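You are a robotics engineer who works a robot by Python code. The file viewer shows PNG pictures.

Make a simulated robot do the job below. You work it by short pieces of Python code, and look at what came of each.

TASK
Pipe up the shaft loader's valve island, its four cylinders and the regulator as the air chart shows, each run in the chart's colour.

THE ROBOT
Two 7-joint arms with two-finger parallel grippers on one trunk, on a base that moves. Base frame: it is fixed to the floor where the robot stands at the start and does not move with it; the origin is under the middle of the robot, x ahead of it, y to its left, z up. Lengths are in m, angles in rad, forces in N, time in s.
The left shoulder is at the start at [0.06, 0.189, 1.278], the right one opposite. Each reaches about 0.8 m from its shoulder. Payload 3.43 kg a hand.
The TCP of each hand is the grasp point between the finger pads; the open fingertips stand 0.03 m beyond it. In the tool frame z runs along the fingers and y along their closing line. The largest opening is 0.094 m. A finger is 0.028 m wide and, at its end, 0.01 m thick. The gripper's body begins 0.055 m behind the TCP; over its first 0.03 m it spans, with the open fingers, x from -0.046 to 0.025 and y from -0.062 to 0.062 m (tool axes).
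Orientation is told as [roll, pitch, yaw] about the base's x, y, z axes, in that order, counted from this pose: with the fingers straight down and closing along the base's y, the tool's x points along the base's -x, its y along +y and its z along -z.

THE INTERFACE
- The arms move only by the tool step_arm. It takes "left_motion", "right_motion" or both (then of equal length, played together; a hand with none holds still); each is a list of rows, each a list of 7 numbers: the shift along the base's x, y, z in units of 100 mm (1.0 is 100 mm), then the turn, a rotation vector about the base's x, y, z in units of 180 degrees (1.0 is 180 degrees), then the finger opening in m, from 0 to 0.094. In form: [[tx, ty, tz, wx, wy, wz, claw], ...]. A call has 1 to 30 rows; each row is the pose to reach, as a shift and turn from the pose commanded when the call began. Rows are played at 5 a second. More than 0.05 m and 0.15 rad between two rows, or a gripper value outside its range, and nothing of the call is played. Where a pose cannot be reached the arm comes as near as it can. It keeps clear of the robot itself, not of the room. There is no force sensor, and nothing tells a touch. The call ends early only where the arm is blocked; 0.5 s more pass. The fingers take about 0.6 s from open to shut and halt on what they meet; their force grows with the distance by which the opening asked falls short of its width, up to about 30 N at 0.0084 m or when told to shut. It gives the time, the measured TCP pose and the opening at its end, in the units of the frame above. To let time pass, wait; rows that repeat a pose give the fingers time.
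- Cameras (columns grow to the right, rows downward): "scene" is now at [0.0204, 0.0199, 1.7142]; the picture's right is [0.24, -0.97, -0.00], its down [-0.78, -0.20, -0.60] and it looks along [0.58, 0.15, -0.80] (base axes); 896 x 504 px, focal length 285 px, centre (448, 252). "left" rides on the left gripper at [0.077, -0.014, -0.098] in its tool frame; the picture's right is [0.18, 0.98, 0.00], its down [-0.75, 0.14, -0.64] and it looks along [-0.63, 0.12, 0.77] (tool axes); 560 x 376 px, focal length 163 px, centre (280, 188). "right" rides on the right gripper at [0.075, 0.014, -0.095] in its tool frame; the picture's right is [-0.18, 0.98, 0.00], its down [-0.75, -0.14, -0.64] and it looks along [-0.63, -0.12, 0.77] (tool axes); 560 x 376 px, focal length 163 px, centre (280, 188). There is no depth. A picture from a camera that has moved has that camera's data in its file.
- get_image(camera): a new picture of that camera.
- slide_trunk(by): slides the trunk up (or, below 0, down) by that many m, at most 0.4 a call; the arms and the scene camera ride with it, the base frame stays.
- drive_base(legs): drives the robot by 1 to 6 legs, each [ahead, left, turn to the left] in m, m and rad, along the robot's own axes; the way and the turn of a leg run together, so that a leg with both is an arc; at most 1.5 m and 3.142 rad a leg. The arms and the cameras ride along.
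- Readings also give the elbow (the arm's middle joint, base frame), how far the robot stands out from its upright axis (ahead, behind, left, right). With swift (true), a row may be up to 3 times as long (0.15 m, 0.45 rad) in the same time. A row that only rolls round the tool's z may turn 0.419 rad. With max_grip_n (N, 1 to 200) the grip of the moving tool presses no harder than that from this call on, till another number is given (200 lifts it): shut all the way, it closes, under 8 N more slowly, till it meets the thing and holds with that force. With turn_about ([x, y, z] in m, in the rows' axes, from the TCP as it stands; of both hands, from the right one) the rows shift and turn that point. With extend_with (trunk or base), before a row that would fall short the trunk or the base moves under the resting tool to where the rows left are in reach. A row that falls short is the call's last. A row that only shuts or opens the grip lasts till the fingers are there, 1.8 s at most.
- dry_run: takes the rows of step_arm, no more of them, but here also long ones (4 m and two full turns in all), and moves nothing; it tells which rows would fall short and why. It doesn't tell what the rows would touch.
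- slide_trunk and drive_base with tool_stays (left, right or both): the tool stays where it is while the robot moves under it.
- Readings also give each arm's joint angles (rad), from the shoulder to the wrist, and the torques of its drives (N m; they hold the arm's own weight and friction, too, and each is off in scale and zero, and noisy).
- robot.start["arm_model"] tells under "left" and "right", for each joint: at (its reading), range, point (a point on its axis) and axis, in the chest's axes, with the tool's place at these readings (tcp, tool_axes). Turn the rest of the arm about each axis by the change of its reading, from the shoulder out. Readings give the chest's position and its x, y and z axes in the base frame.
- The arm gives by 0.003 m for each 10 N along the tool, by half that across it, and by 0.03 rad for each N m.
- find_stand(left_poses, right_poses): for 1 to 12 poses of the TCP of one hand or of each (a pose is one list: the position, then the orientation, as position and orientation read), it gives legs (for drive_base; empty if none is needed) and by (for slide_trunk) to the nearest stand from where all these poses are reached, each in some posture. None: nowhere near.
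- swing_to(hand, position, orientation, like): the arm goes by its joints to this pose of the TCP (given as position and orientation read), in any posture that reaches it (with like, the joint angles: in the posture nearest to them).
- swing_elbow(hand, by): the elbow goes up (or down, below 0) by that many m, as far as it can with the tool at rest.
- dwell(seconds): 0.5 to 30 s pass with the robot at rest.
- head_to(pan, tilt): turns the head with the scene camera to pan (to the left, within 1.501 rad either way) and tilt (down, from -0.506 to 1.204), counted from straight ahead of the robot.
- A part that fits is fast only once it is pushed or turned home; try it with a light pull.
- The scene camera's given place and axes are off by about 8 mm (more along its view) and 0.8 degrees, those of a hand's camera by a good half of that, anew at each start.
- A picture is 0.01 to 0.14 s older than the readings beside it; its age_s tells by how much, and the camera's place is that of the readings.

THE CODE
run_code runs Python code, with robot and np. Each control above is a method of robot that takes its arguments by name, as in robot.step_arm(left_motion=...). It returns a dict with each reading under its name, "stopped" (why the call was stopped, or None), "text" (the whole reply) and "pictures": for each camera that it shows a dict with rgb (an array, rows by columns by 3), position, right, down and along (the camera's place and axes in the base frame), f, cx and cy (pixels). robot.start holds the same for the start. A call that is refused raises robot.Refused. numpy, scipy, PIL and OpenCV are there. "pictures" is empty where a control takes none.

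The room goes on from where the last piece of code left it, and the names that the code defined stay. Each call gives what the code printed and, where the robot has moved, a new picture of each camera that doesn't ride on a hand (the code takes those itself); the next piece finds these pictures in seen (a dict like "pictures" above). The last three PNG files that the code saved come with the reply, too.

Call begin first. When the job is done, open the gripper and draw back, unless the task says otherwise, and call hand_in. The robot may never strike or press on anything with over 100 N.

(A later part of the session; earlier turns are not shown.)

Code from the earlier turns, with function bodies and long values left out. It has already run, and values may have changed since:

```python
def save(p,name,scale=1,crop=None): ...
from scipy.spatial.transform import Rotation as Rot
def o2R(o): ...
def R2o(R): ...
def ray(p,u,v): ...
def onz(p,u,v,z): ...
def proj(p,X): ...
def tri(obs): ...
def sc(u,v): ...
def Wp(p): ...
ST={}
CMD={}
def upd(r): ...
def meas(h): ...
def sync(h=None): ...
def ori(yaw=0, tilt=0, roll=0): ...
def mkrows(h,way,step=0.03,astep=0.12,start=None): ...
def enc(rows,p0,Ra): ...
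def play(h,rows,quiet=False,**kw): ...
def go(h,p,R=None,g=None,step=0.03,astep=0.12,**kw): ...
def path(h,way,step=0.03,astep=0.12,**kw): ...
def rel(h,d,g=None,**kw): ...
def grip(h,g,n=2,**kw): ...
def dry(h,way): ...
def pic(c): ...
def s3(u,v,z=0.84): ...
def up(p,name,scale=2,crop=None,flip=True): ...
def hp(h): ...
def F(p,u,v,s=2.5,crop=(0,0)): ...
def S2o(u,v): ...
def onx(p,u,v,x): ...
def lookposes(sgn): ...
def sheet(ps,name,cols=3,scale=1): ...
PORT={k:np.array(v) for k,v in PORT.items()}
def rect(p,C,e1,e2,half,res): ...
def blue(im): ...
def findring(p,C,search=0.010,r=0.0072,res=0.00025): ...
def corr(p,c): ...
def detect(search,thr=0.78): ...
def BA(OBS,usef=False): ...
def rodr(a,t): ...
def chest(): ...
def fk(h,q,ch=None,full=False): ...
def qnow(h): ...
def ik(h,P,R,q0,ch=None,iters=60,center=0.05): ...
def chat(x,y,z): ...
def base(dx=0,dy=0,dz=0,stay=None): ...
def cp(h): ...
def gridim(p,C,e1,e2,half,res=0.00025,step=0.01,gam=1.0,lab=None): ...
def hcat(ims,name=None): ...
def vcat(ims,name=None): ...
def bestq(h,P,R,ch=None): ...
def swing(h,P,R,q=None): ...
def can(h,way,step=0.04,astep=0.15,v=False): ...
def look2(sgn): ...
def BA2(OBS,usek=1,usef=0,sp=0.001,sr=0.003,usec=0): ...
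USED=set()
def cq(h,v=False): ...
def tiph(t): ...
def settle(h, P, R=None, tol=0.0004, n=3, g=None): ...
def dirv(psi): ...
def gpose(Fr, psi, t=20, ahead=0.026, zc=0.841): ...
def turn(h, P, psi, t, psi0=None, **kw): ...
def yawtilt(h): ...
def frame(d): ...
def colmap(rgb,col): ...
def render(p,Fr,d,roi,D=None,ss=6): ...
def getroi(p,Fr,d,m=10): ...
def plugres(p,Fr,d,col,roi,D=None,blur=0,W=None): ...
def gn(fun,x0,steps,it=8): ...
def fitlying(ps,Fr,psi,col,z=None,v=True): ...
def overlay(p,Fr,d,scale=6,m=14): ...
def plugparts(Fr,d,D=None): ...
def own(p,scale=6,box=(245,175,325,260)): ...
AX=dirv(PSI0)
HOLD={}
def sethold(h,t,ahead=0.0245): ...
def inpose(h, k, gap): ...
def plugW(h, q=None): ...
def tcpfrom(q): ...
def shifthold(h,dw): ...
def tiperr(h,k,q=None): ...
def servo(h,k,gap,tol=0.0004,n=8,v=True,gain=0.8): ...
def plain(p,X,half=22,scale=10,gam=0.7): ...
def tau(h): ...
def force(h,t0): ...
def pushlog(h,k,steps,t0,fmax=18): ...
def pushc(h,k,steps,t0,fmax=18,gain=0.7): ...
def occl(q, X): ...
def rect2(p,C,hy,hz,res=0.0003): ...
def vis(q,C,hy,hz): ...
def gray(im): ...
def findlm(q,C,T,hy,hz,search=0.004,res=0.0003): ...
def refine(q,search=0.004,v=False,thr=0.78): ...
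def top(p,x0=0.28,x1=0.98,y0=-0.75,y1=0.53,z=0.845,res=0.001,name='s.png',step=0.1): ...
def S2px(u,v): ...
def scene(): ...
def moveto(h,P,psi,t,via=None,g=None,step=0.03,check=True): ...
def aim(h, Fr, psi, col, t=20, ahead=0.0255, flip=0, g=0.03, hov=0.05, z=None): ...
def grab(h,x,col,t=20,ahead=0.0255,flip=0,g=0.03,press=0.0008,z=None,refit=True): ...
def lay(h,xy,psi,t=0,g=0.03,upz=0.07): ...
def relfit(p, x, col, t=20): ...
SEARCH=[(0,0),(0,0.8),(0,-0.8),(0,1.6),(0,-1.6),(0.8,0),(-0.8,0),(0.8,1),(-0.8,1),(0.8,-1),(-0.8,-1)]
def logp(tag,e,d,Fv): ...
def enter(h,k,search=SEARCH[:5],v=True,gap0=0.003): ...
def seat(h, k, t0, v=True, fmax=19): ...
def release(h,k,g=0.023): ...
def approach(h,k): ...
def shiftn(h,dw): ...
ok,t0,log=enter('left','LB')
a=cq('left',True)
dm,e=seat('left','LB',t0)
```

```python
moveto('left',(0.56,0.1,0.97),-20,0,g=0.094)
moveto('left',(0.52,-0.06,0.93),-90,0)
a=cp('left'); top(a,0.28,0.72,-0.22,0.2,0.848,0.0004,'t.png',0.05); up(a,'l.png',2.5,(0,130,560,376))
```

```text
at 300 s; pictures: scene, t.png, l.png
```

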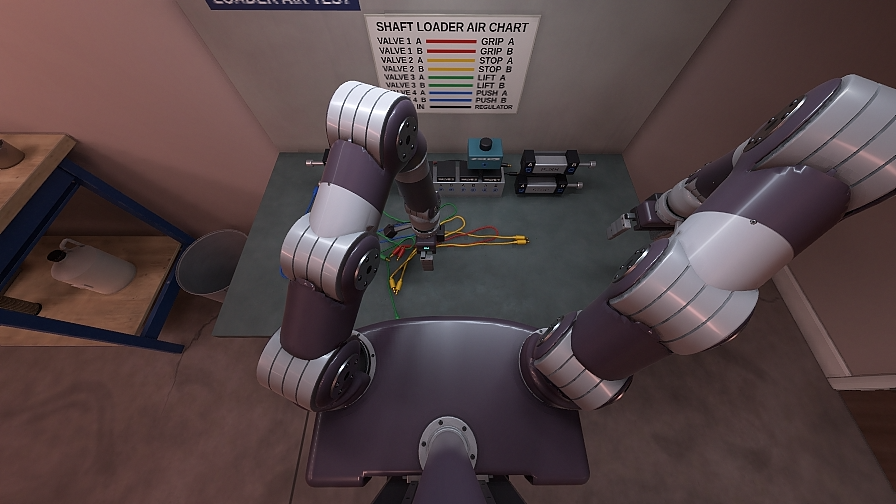

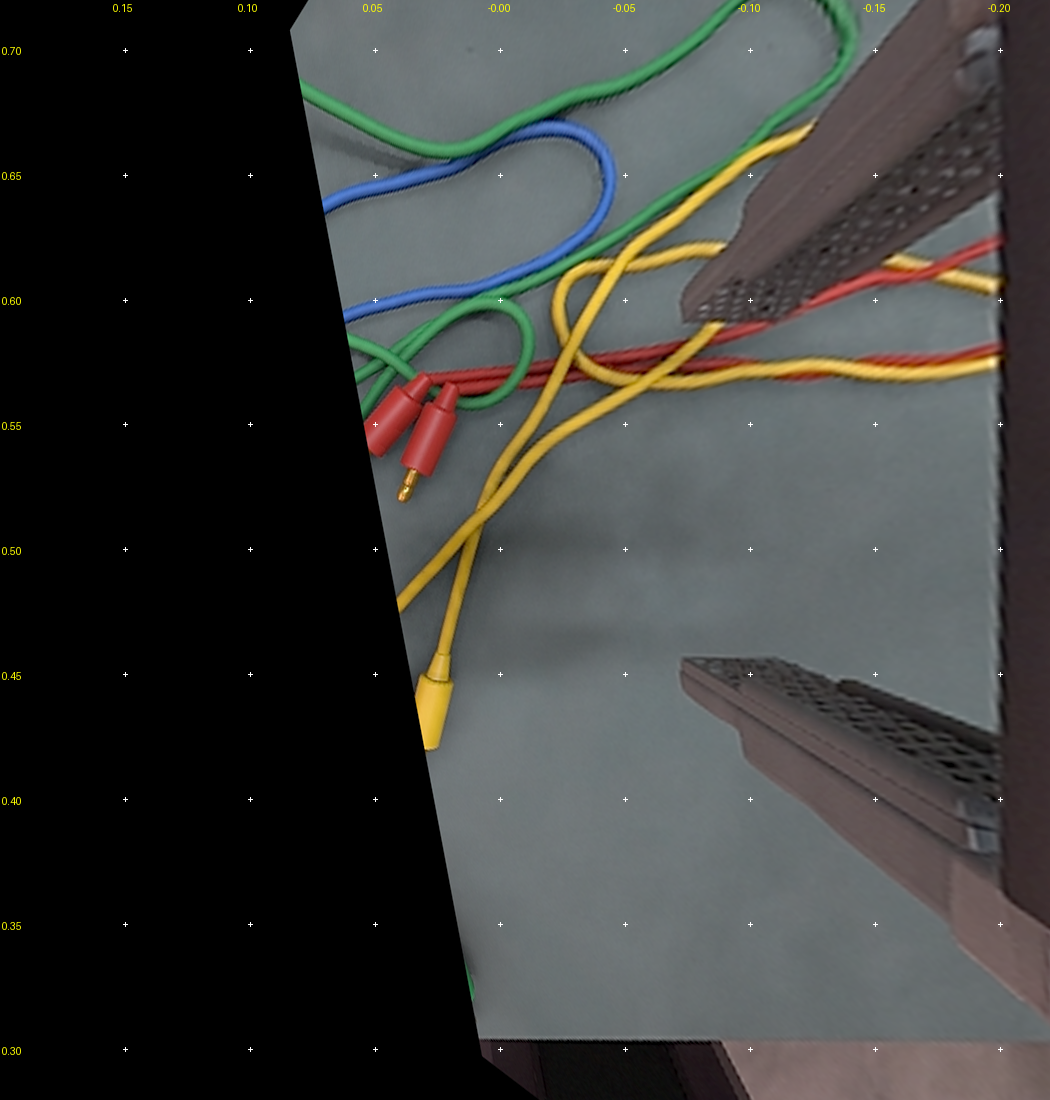

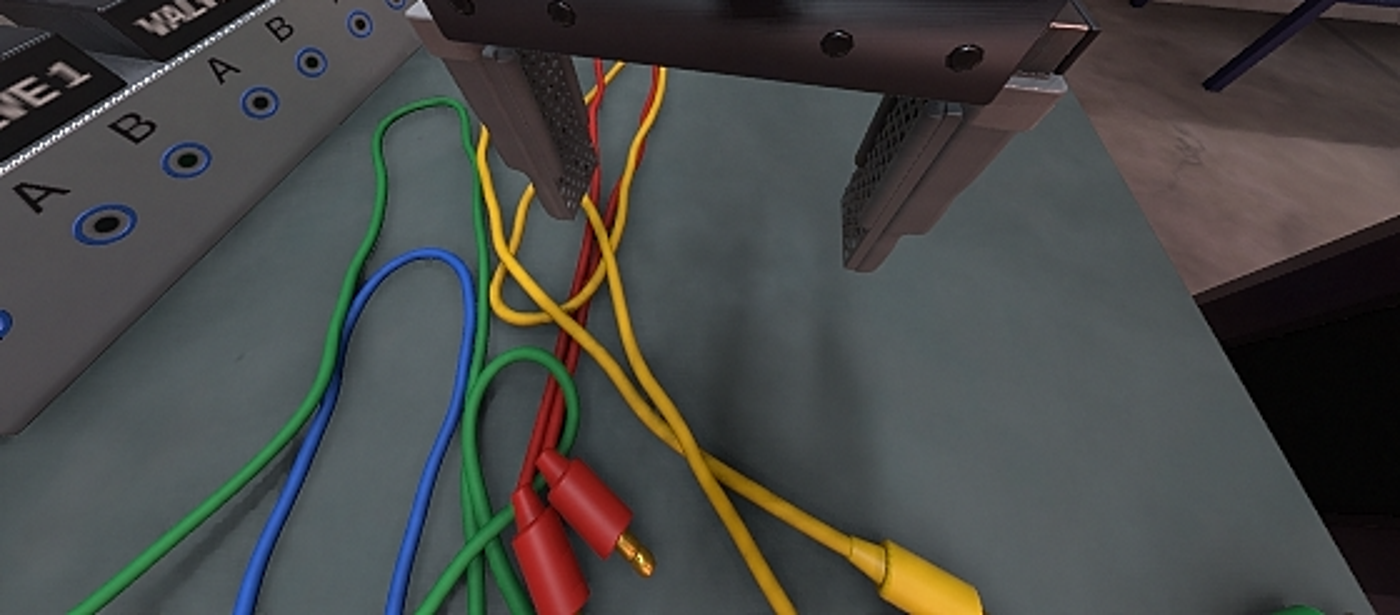

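```python
moveto('left',(0.50,0.05,0.97),-90,0)
a2=cp('left'); top(a2,0.26,0.72,-0.12,0.3,0.848,0.0004,'t.png',0.05)
moveto('left',(0.58,-0.25,0.97),-90,0)
a3=cp('left'); top(a3,0.45,0.75,-0.42,0.0,0.848,0.0004,'u.png',0.05)
```

```text
at 304 s; pictures: scene, t.png, u.png
```

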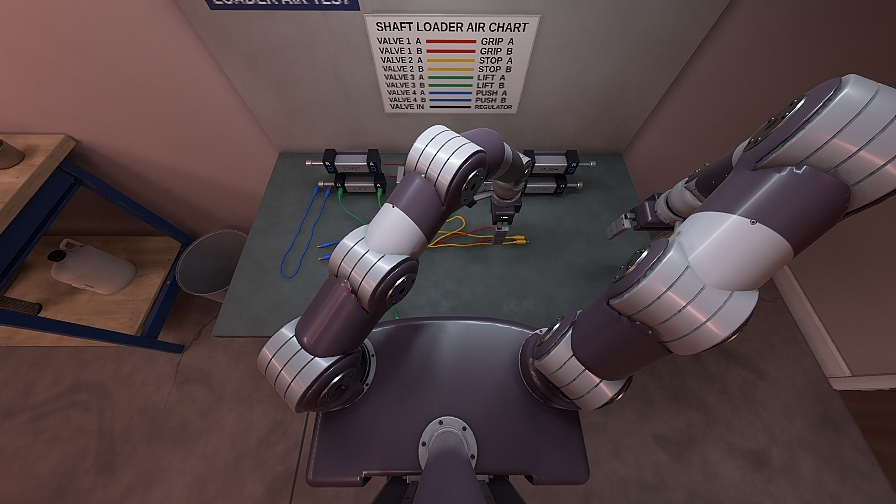

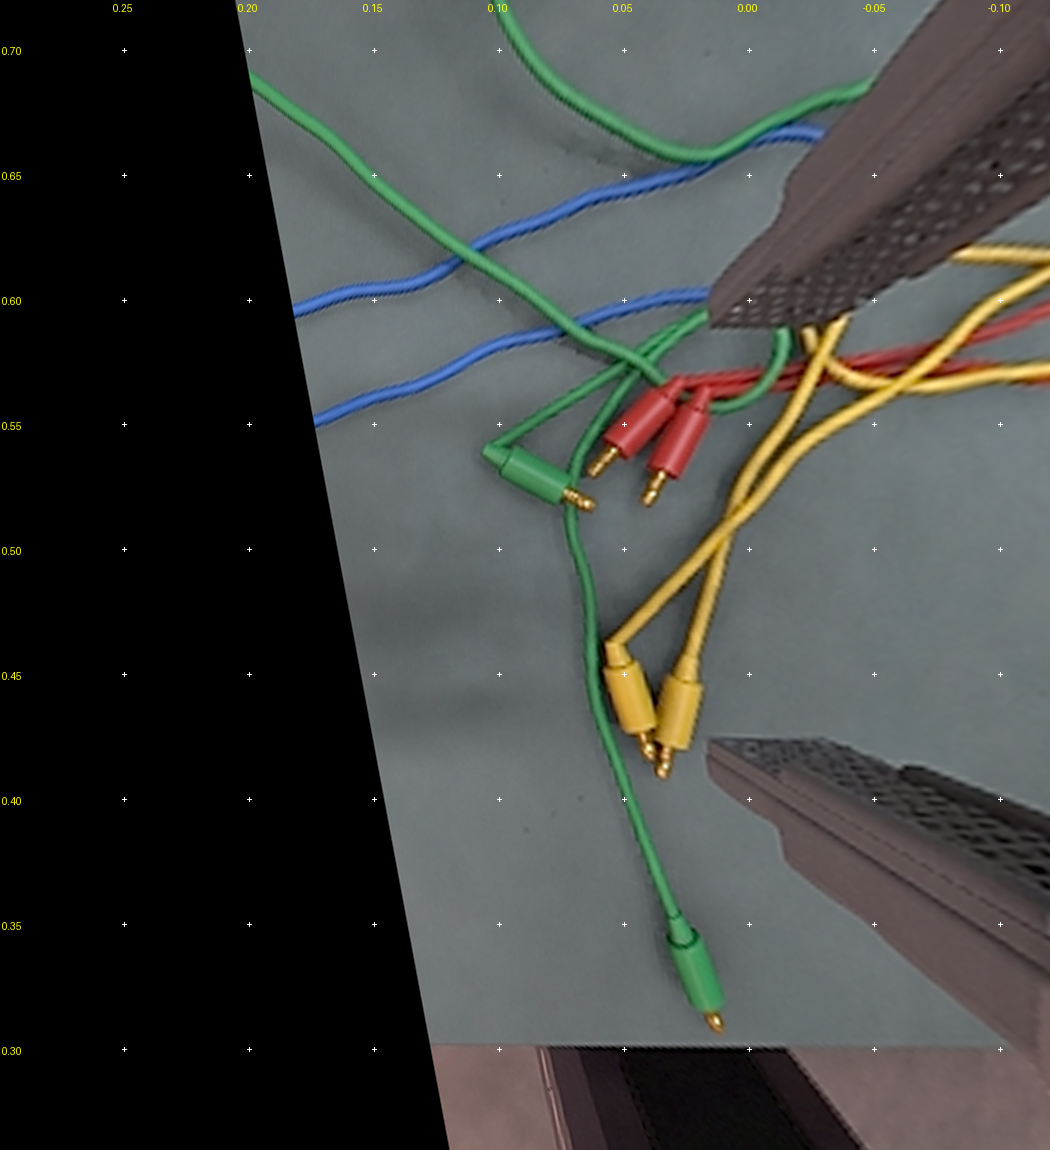

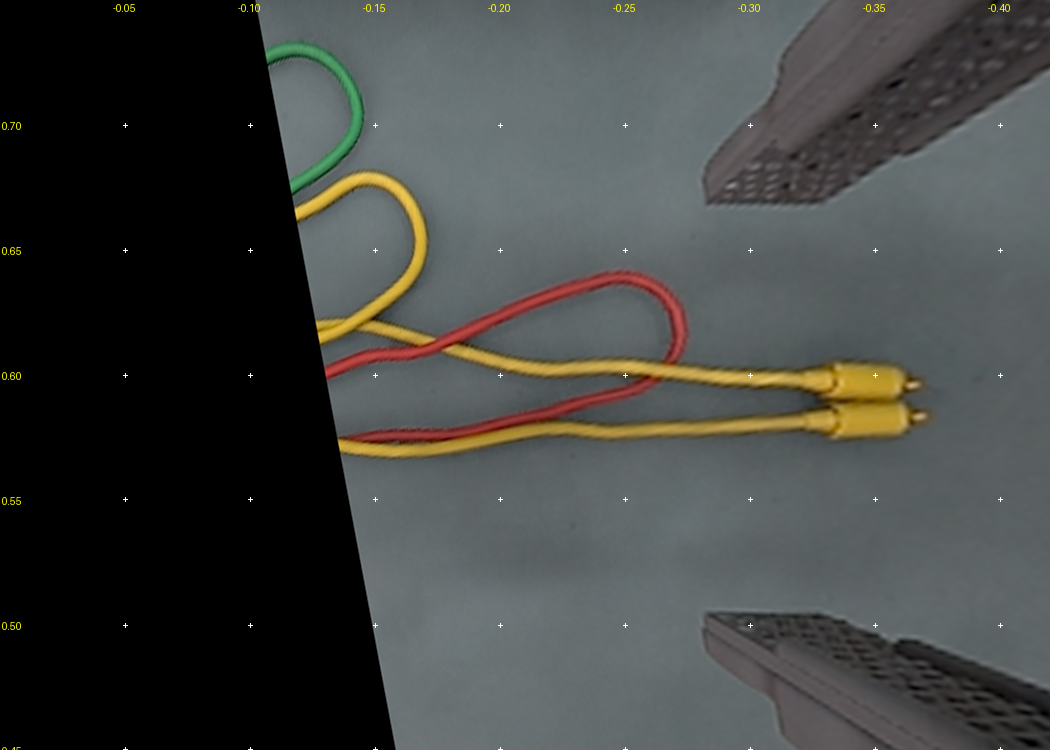

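```python
moveto('left',(0.5,0.3,1.03),0,10,g=0.03)
moveto('right',(0.6,-0.25,0.97),0,0,g=0.02)
moveto('right',(0.652,-0.168,0.92),0,0,g=0.02)
b=cq('right'); I=top(b,0.58,0.74,-0.25,-0.08,0.8445,0.0003,'t.png',0.02)
print(qnow('right'),meas('right')[0])
```

```text
[-0.278  0.956  0.195  1.382  0.     0.604  0.278] [ 0.6493 -0.1679  0.9213]
at 314 s; pictures: scene, t.png
```

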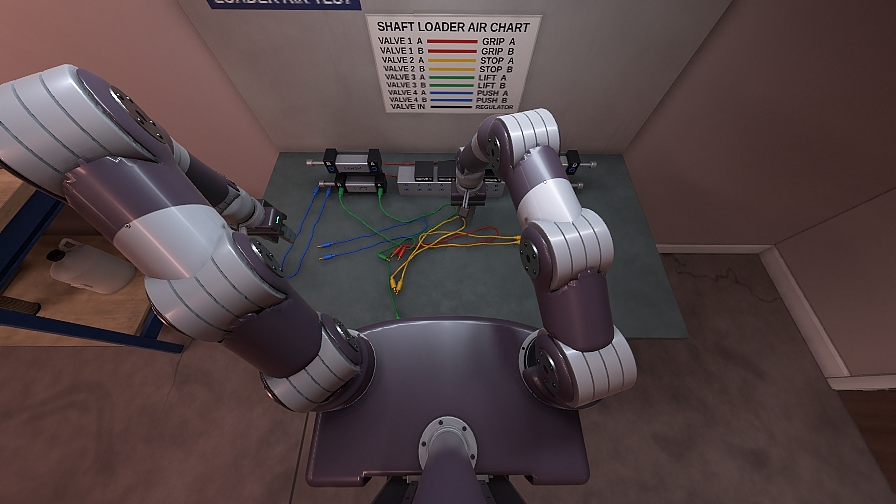

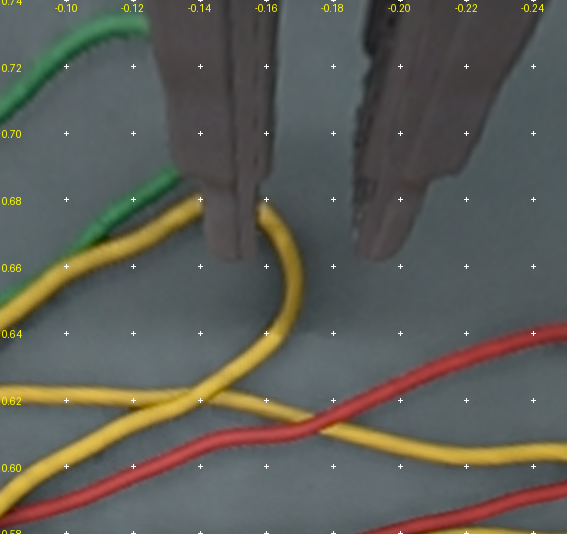

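```python
def pinch(h,xy,yaw,g=0.02,zc=0.8412,f=12):
    P=np.array([xy[0],xy[1],zc+0.03])
    moveto(h,P+[0,0,0.02],yaw,0,g=g,step=0.02)
    e=np.clip(meas(h)[0]-CMD[h][0],-0.003,0.003)*0.6
    go(h,P-e,None,g,step=0.008,quiet=True)
    grip(h,0.0,4,quiet=True,max_grip_n=f); print('pinch gap',ST[h+'_finger_gap'])
pinch('right',(0.656,-0.168),0)
moveto('right',(0.58,-0.14,0.97),0,0,step=0.015)
print(ST['right_finger_gap'])
base(dz=0.19)
moveto('right',(0.52,-0.14,1.2),0,5,step=0.015)
print(qnow('right'),ST['right_finger_gap'])
a=cp('left'); up(a,'l.png',2); top(scene())
```

```text
pinch gap 0.0045
0.0045
chest [ 0.1348 -0.1108  1.3944]
[-0.468  0.421  0.302  1.969 -0.112  0.375  0.576] 0.0045
at 325 s; pictures: scene, l.png, s.png
```

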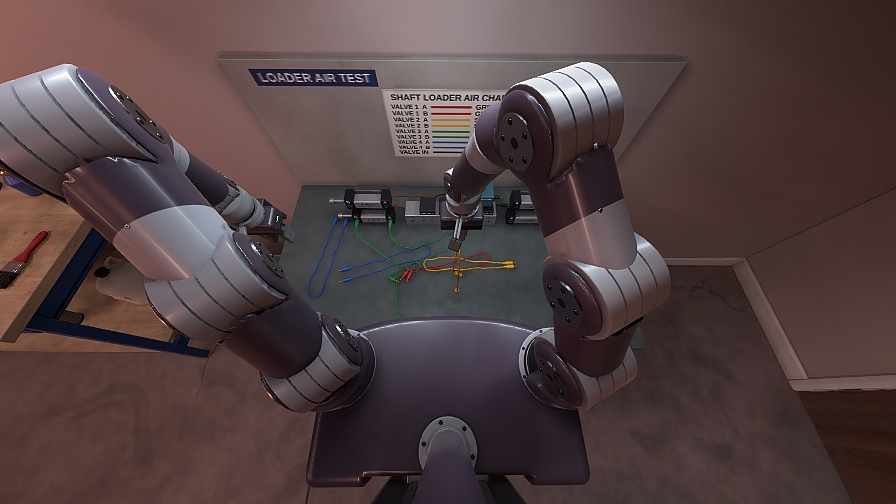

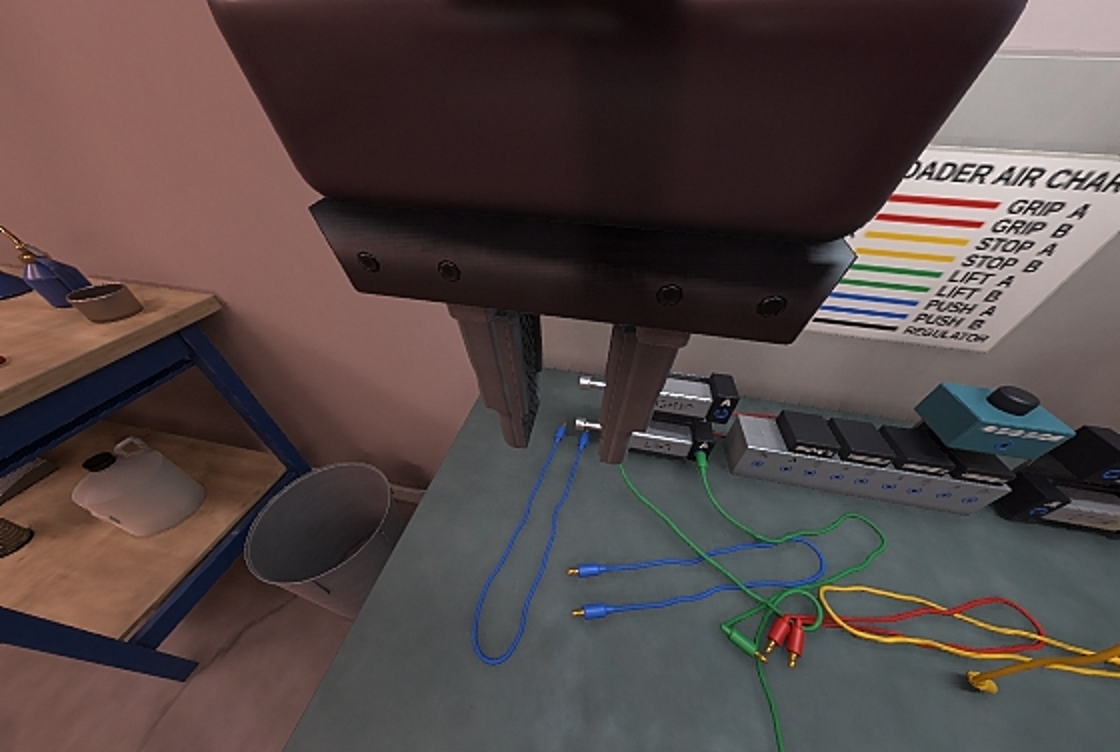

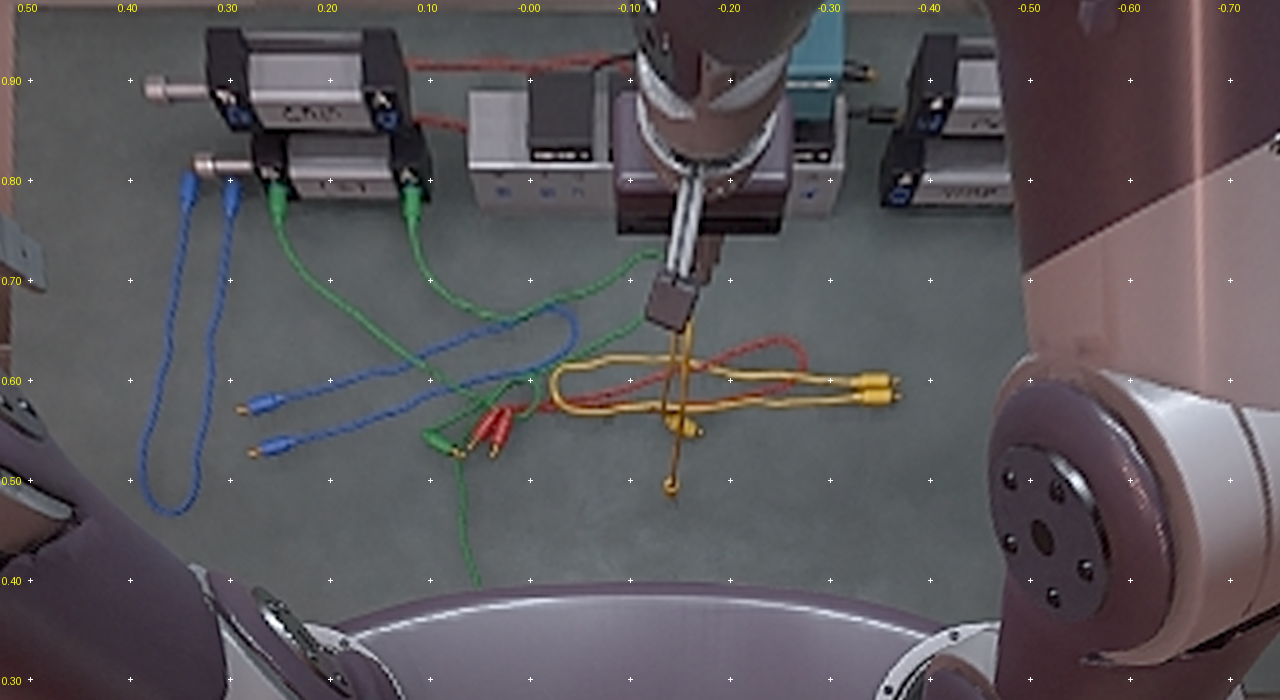

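```python
def gochk(h,P,R,**kw):
    if not can(h,[(P,R)],v=True): raise RuntimeError('no reach')
    if not go(h,P,R,quiet=True,**kw): raise RuntimeError('stopped')
def layout(h,p0,p1,yaw,lean=15,ztop=1.2,ch1=1.2):
    # hanging tube: from above p0 down and along to p1
    p0=np.array(p0,float); p1=np.array(p1,float); ze=0.8403+0.03+0.003
    Rl=lambda l: Rot.from_euler('y',-l,degrees=True).as_matrix()@ori(yaw,0)
    gochk(h,np.r_[p0,ztop+0.03],Rl(lean),step=0.02); robot.dwell(seconds=1.5)
    gochk(h,np.r_[p0,ztop],Rl(lean),step=0.02)
    n=5; dzt=ch1-chest()[0][2]
    for i in range(1,n+1):
        s=i/n; xy=p0+(p1-p0)*s; z=ztop+(ze-ztop)*s**1.15; dt=dzt/4 if i<=4 else 0
        if abs(dt)<0.01: dt=0
        gochk(h,np.r_[xy,z-dt],Rl(lean*max(0,1-2*s)),step=0.015)
        if dt: upd(robot.slide_trunk(by=float(dt))); sync()
    print('laid',meas(h)[0],chest()[0])
moveto('right',(0.52,-0.14,1.24),0,5,step=0.015)
moveto('right',(0.52,-0.5,1.24),-90,0,step=0.02)
layout('right',(0.65,-0.58),(0.37,-0.58),-90)
grip('right',0.02,3,max_grip_n=200); rel('right',(0,0,0.08))
moveto('right',(0.45,-0.6,1.05),0,10)
top(scene())
```

```text
laid [ 0.3698 -0.58    0.8725] [ 0.1345 -0.1123  1.2038]
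right at [ 0.3698 -0.5802  0.8728] err mm [-0.2 -0.2 -0.5] ang 0.0013 gap 0.0195
right at [ 0.3676 -0.5799  0.9525] err mm [-2.4  0.1 -0.8] ang 0.0013 gap 0.0195
at 357 s; pictures: scene, s.png
```

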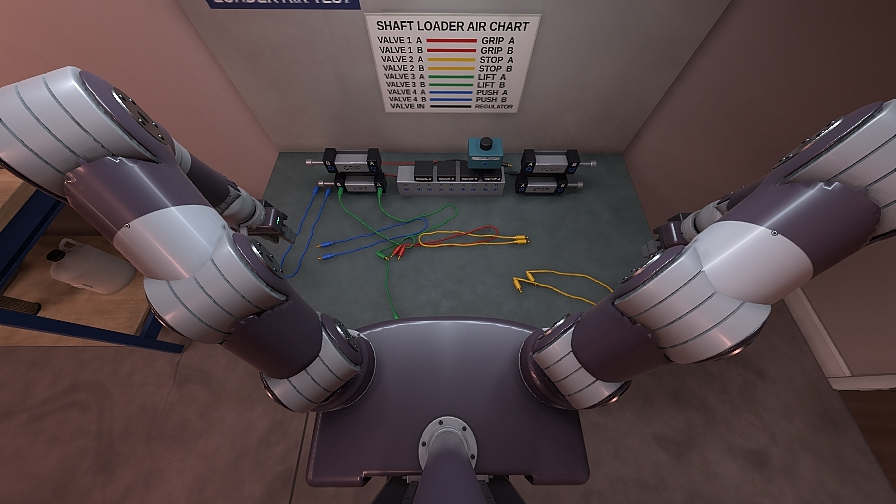

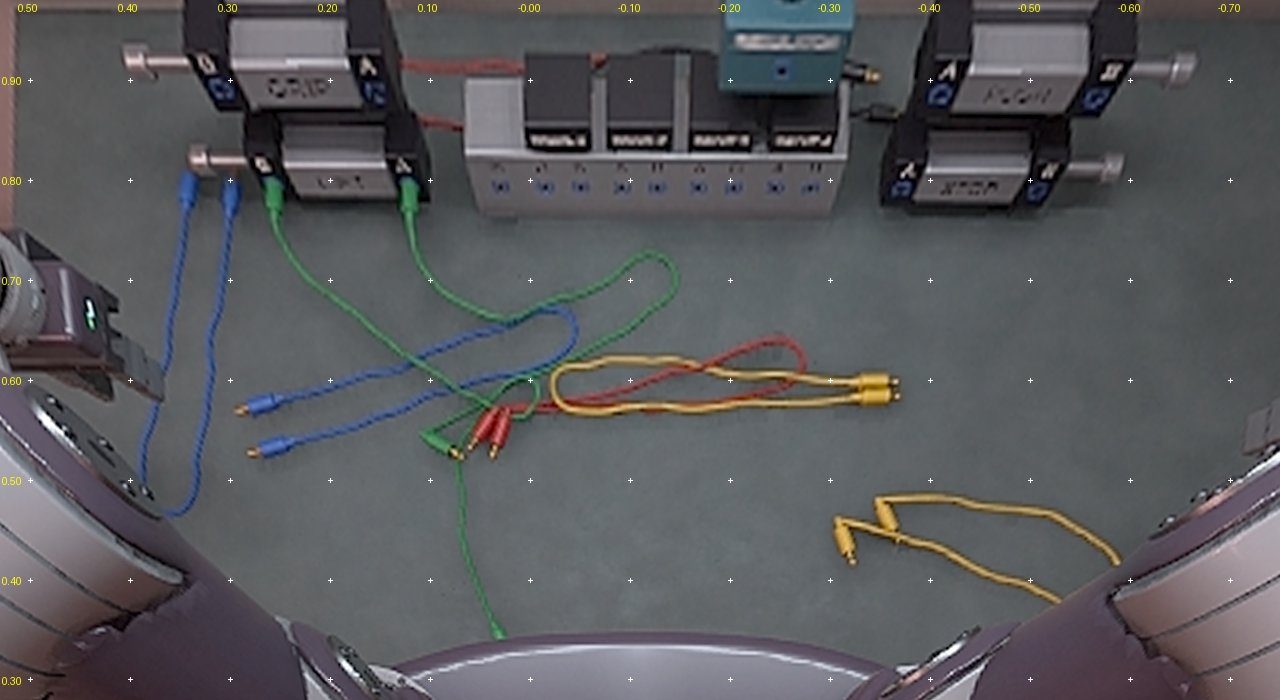

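```python
moveto('right',(0.6,-0.2,0.97),90,0,g=0.016)
moveto('right',(0.622,-0.11,0.92),90,0,g=0.016)
b=cq('right'); I=top(b,0.54,0.70,-0.22,-0.0,0.8445,0.0003,'t.png',0.02)
print(qnow('right'),meas('right')[0])
```

```text
[-0.421  0.908  0.298  1.34  -0.005  0.599 -1.141] [ 0.6196 -0.1073  0.9149]
at 362 s; pictures: scene, t.png
```

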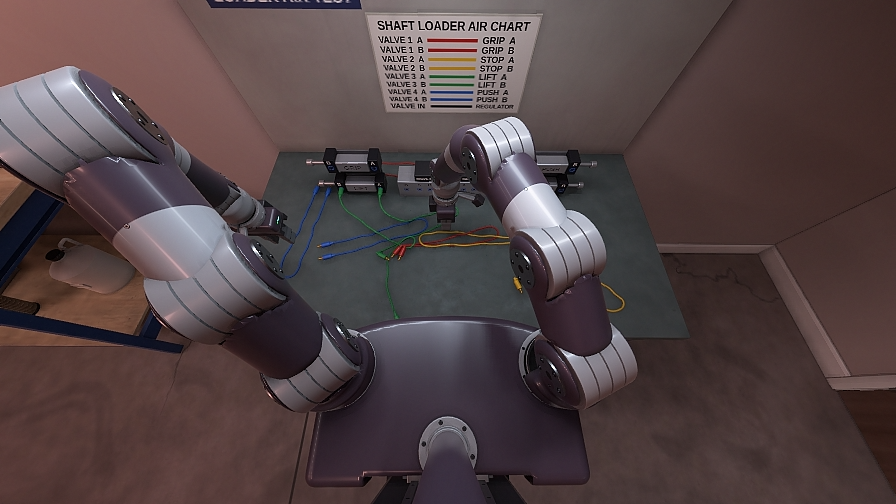

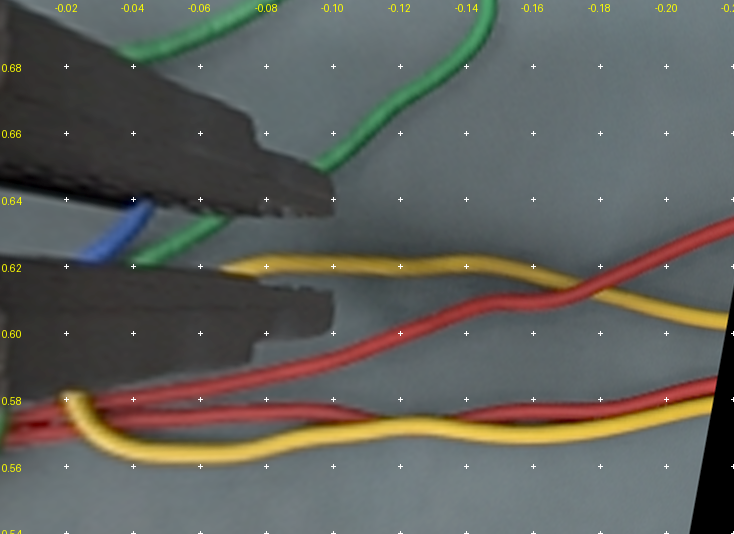

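```python
pinch('right',(0.6208,-0.099),90,g=0.015)
moveto('right',(0.59,-0.10,1.0),90,0,step=0.012)
base(dz=0.19)
moveto('left',(0.5,0.12,1.1),-90,10,g=0.094)
a=cp('left'); up(a,'l.png',2); print(ST['right_finger_gap'])
```

```text
pinch gap 0.0045
chest [ 0.1359 -0.11    1.3922]
0.0045
at 375 s; pictures: scene, l.png
```

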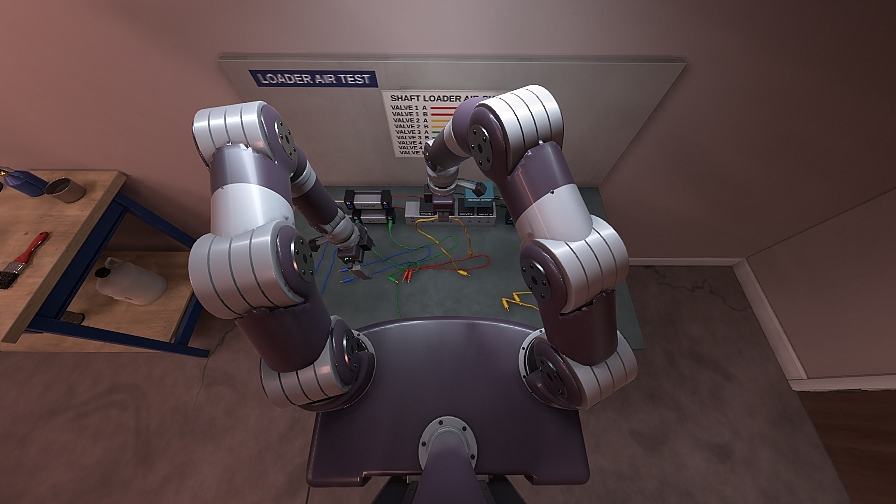

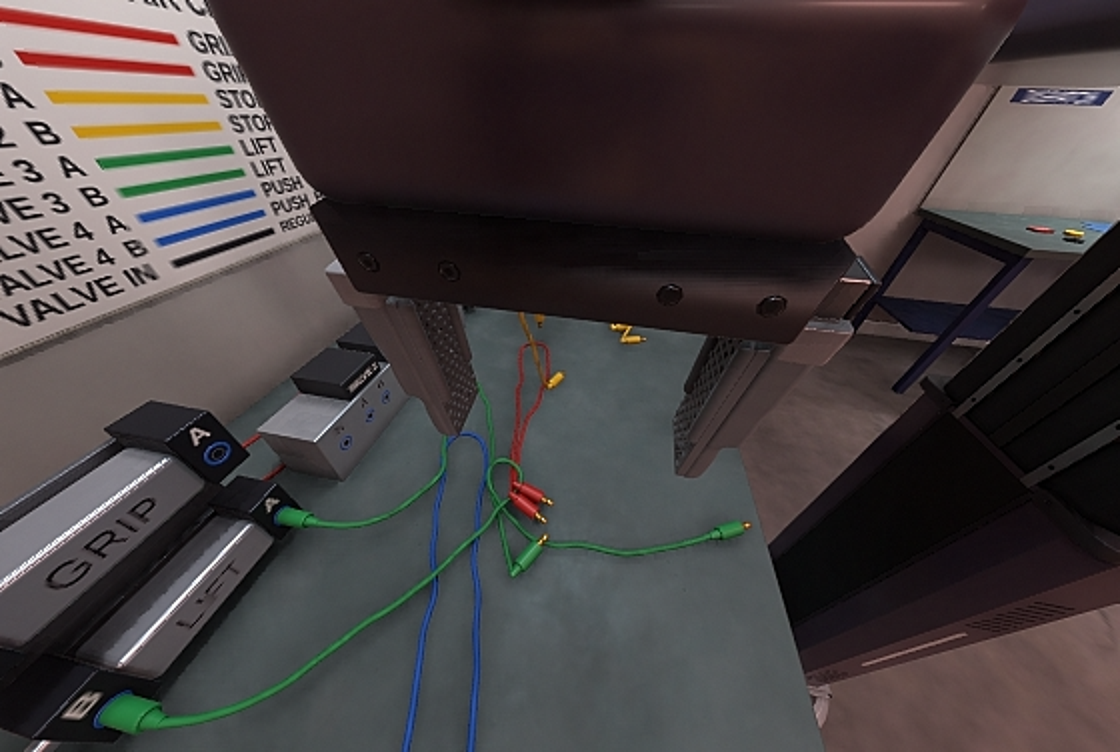

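```python
moveto('left',(0.45,0.3,1.2),0,10,g=0.03)
moveto('right',(0.55,-0.10,1.28),90,0,step=0.015)
moveto('right',(0.55,-0.56,1.28),90,0,step=0.02)
robot.dwell(seconds=1)
moveto('right',(0.60,-0.56,1.18),90,0,step=0.015)
moveto('right',(0.61,-0.50,1.15),90,0,step=0.015)
base(dz=-0.09)
moveto('right',(0.62,-0.42,1.04),90,0,step=0.015)
base(dz=-0.10)
moveto('right',(0.63,-0.33,0.875),90,0,step=0.015)
a=cp('right'); top(scene())
```

```text
chest [ 0.1346 -0.1131  1.3036]
chest [ 0.1337 -0.1123  1.2056]
at 403 s; pictures: scene, s.png
```

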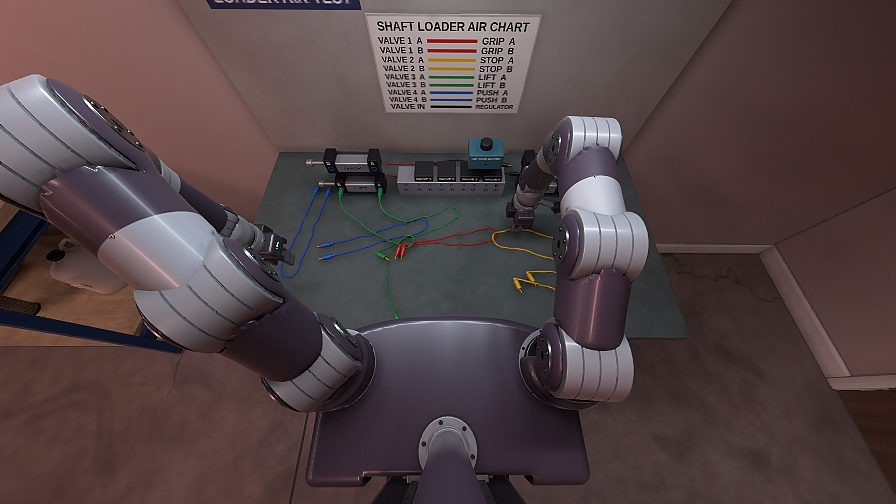

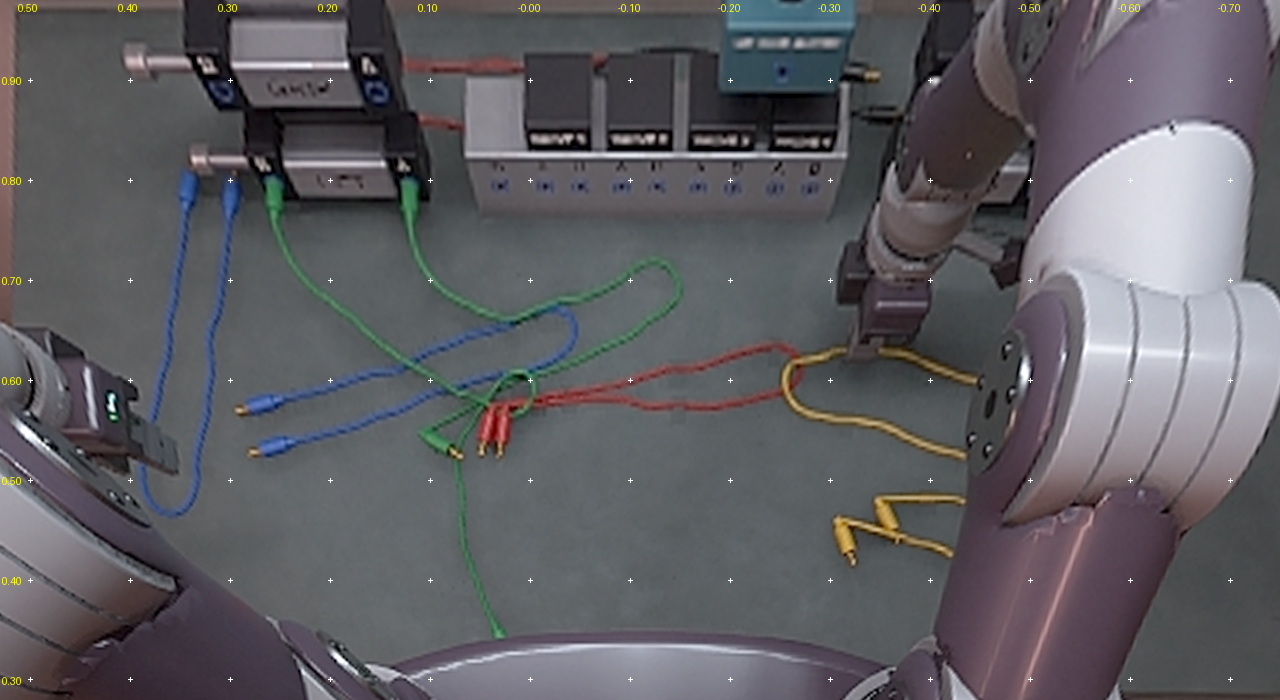

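```python
moveto('right',(0.66,-0.375,0.885),105,0,step=0.012)
moveto('right',(0.66,-0.375,0.874),105,0,step=0.012)
grip('right',0.02,3,max_grip_n=200); rel('right',(0,0,0.08))
moveto('right',(0.55,-0.5,1.05),90,0,g=0.094)
b=cp('right'); top(b,0.28,0.8,-0.76,-0.2,0.846,0.0006,'t.png',0.05)
moveto('right',(0.35,-0.68,1.1),0,0,g=0.03)
top(scene())
```

```text
right at [ 0.6593 -0.3752  0.8722] err mm [-0.7 -0.2 -1.8] ang 0.0041 gap 0.0193
right at [ 0.6615 -0.3762  0.9558] err mm [ 1.5 -1.2  1.8] ang 0.0061 gap 0.0193
at 413 s; pictures: scene, t.png, s.png
```

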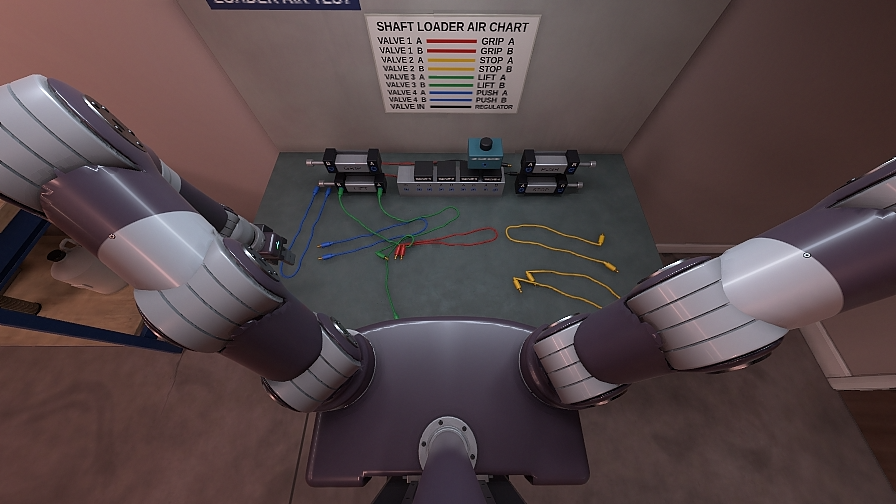

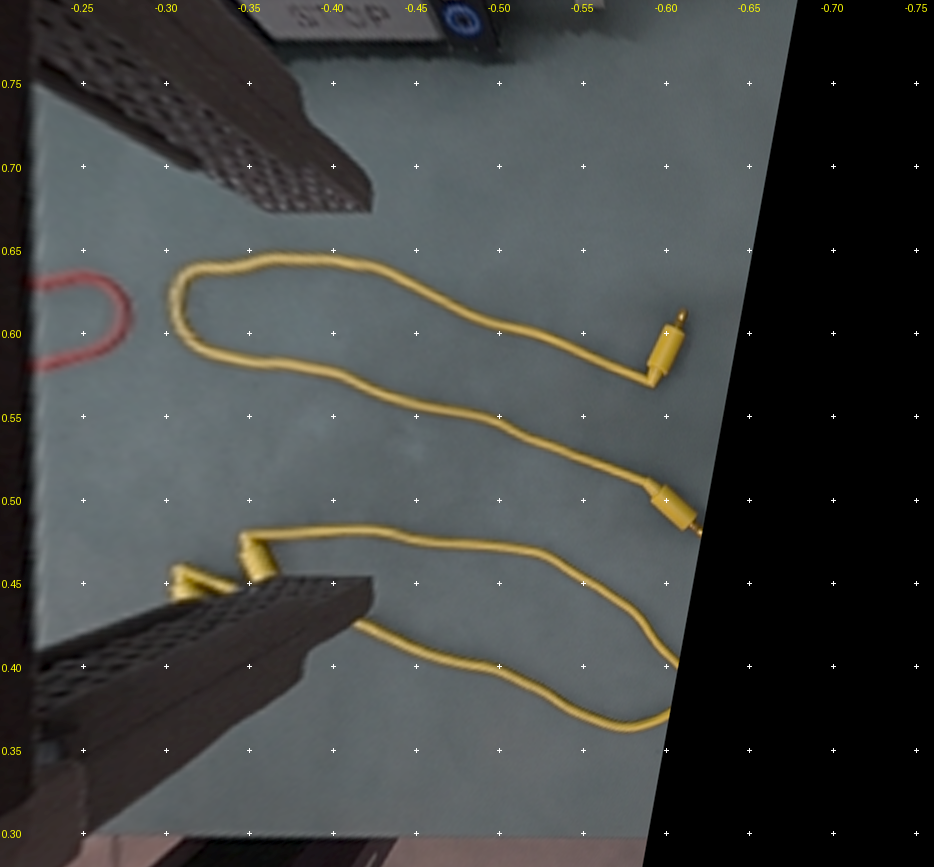

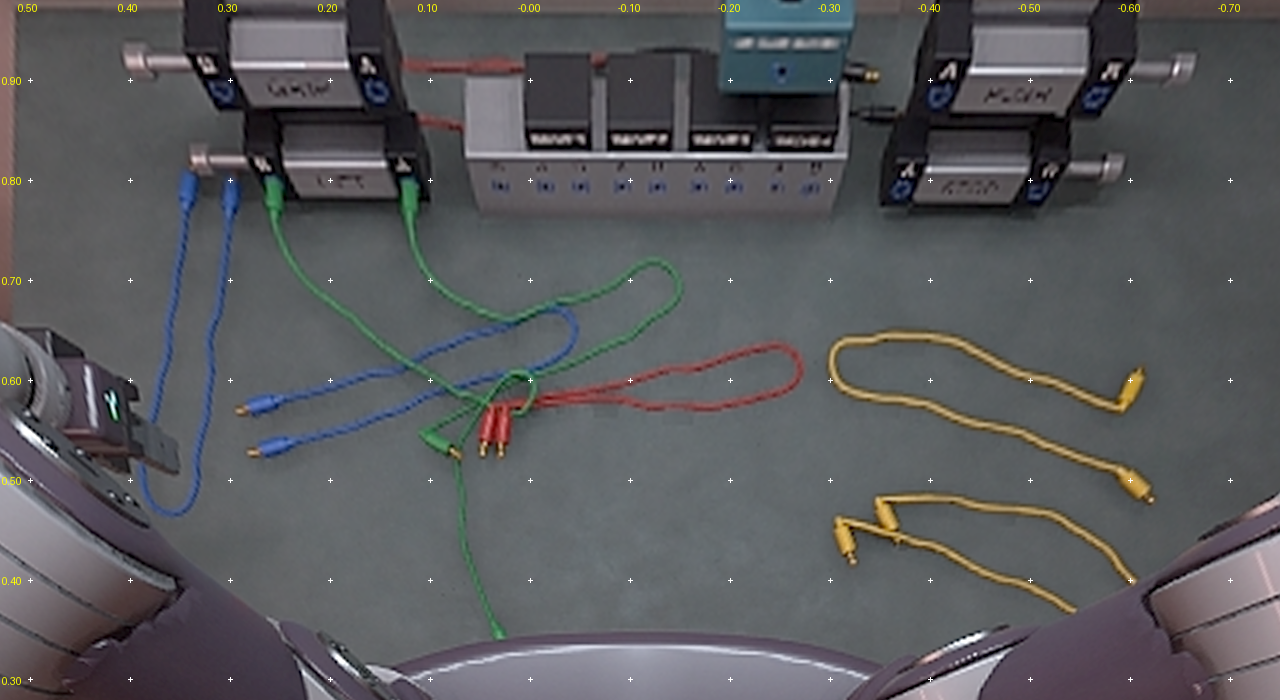

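```python
moveto('left',(0.58,-0.1,0.98),0,0,g=0.018)
moveto('left',(0.610,-0.271,0.92),0,0,g=0.018)
a=cq('left'); top(a,0.56,0.66,-0.34,-0.2,0.8445,0.0003,'t.png',0.02)
```

```text
at 419 s; pictures: scene, t.png
```

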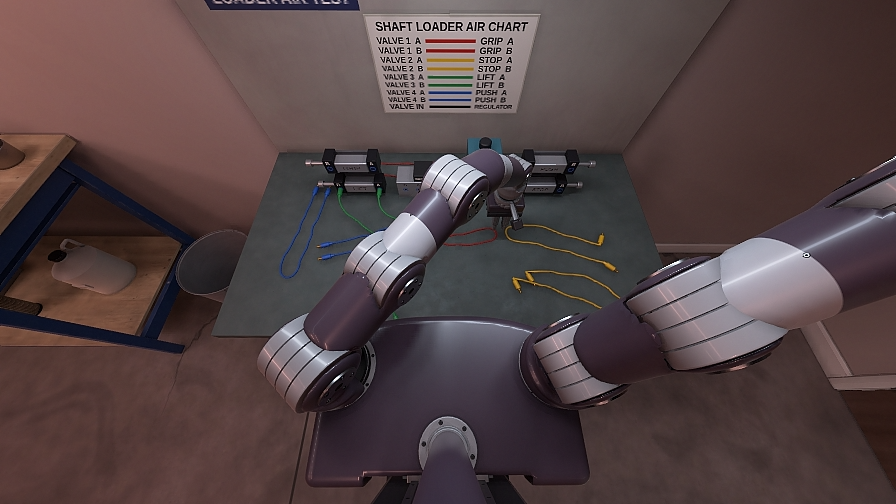

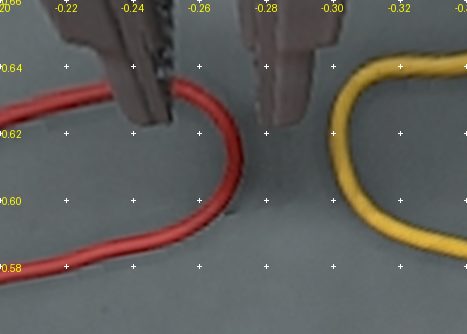

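```python
pinch('left',(0.611,-0.270),0,g=0.018)
moveto('left',(0.55,-0.30,0.95),0,0,step=0.01)
moveto('left',(0.52,-0.32,1.03),0,0,step=0.01)
moveto('right',(0.4,-0.62,1.1),0,0)
top(scene()); a=cp('left'); up(a,'l.png',2); print(ST['left_finger_gap'])
```

```text
pinch gap 0.0045
0.0048
at 429 s; pictures: scene, s.png, l.png
```

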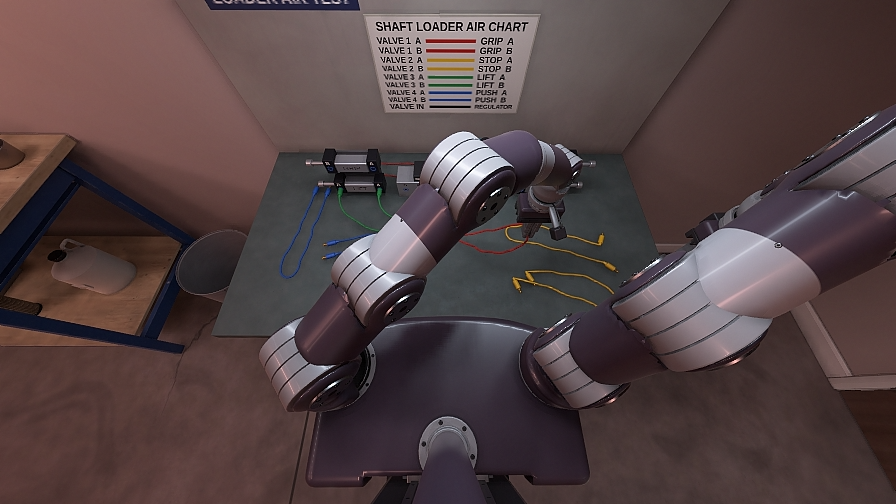

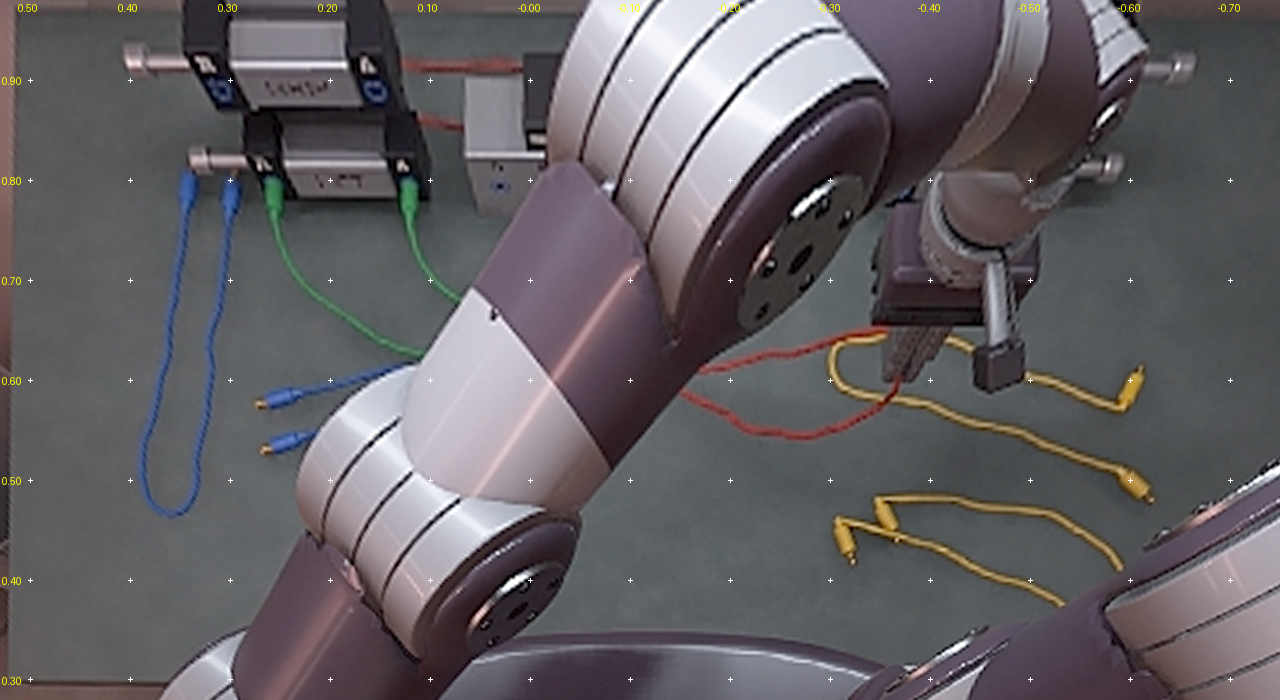

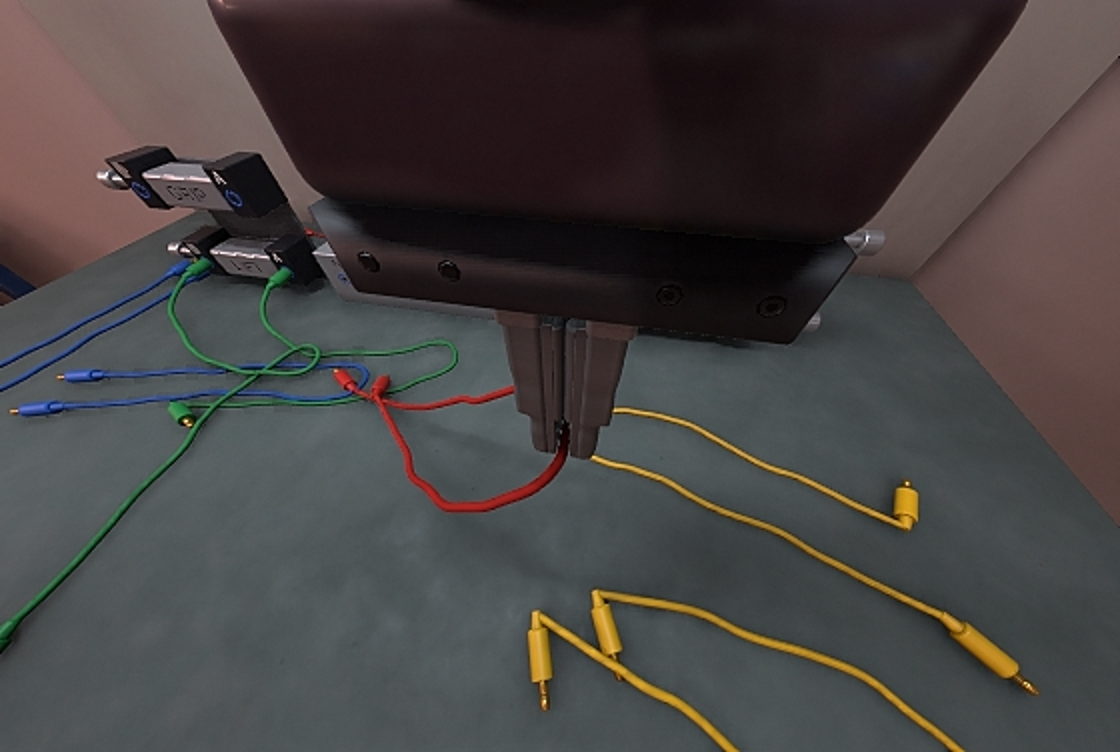

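```python
base(dz=0.19)
base(-0.05)
moveto('left',(0.44,-0.2,1.25),0,0,step=0.015)
moveto('left',(0.42,0.1,1.25),0,0,step=0.02)
moveto('left',(0.39,0.39,1.24),0,0,step=0.02)
layout('left',(0.39,0.39),(0.39,0.11),0,lean=0,ztop=1.19)
top(scene())
```

```text
chest [ 0.1354 -0.1156  1.3923]
chest [ 0.0815 -0.1152  1.3922]
laid [0.3905 0.1074 0.8746] [ 0.0846 -0.113   1.2014]
at 461 s; pictures: scene, s.png
```

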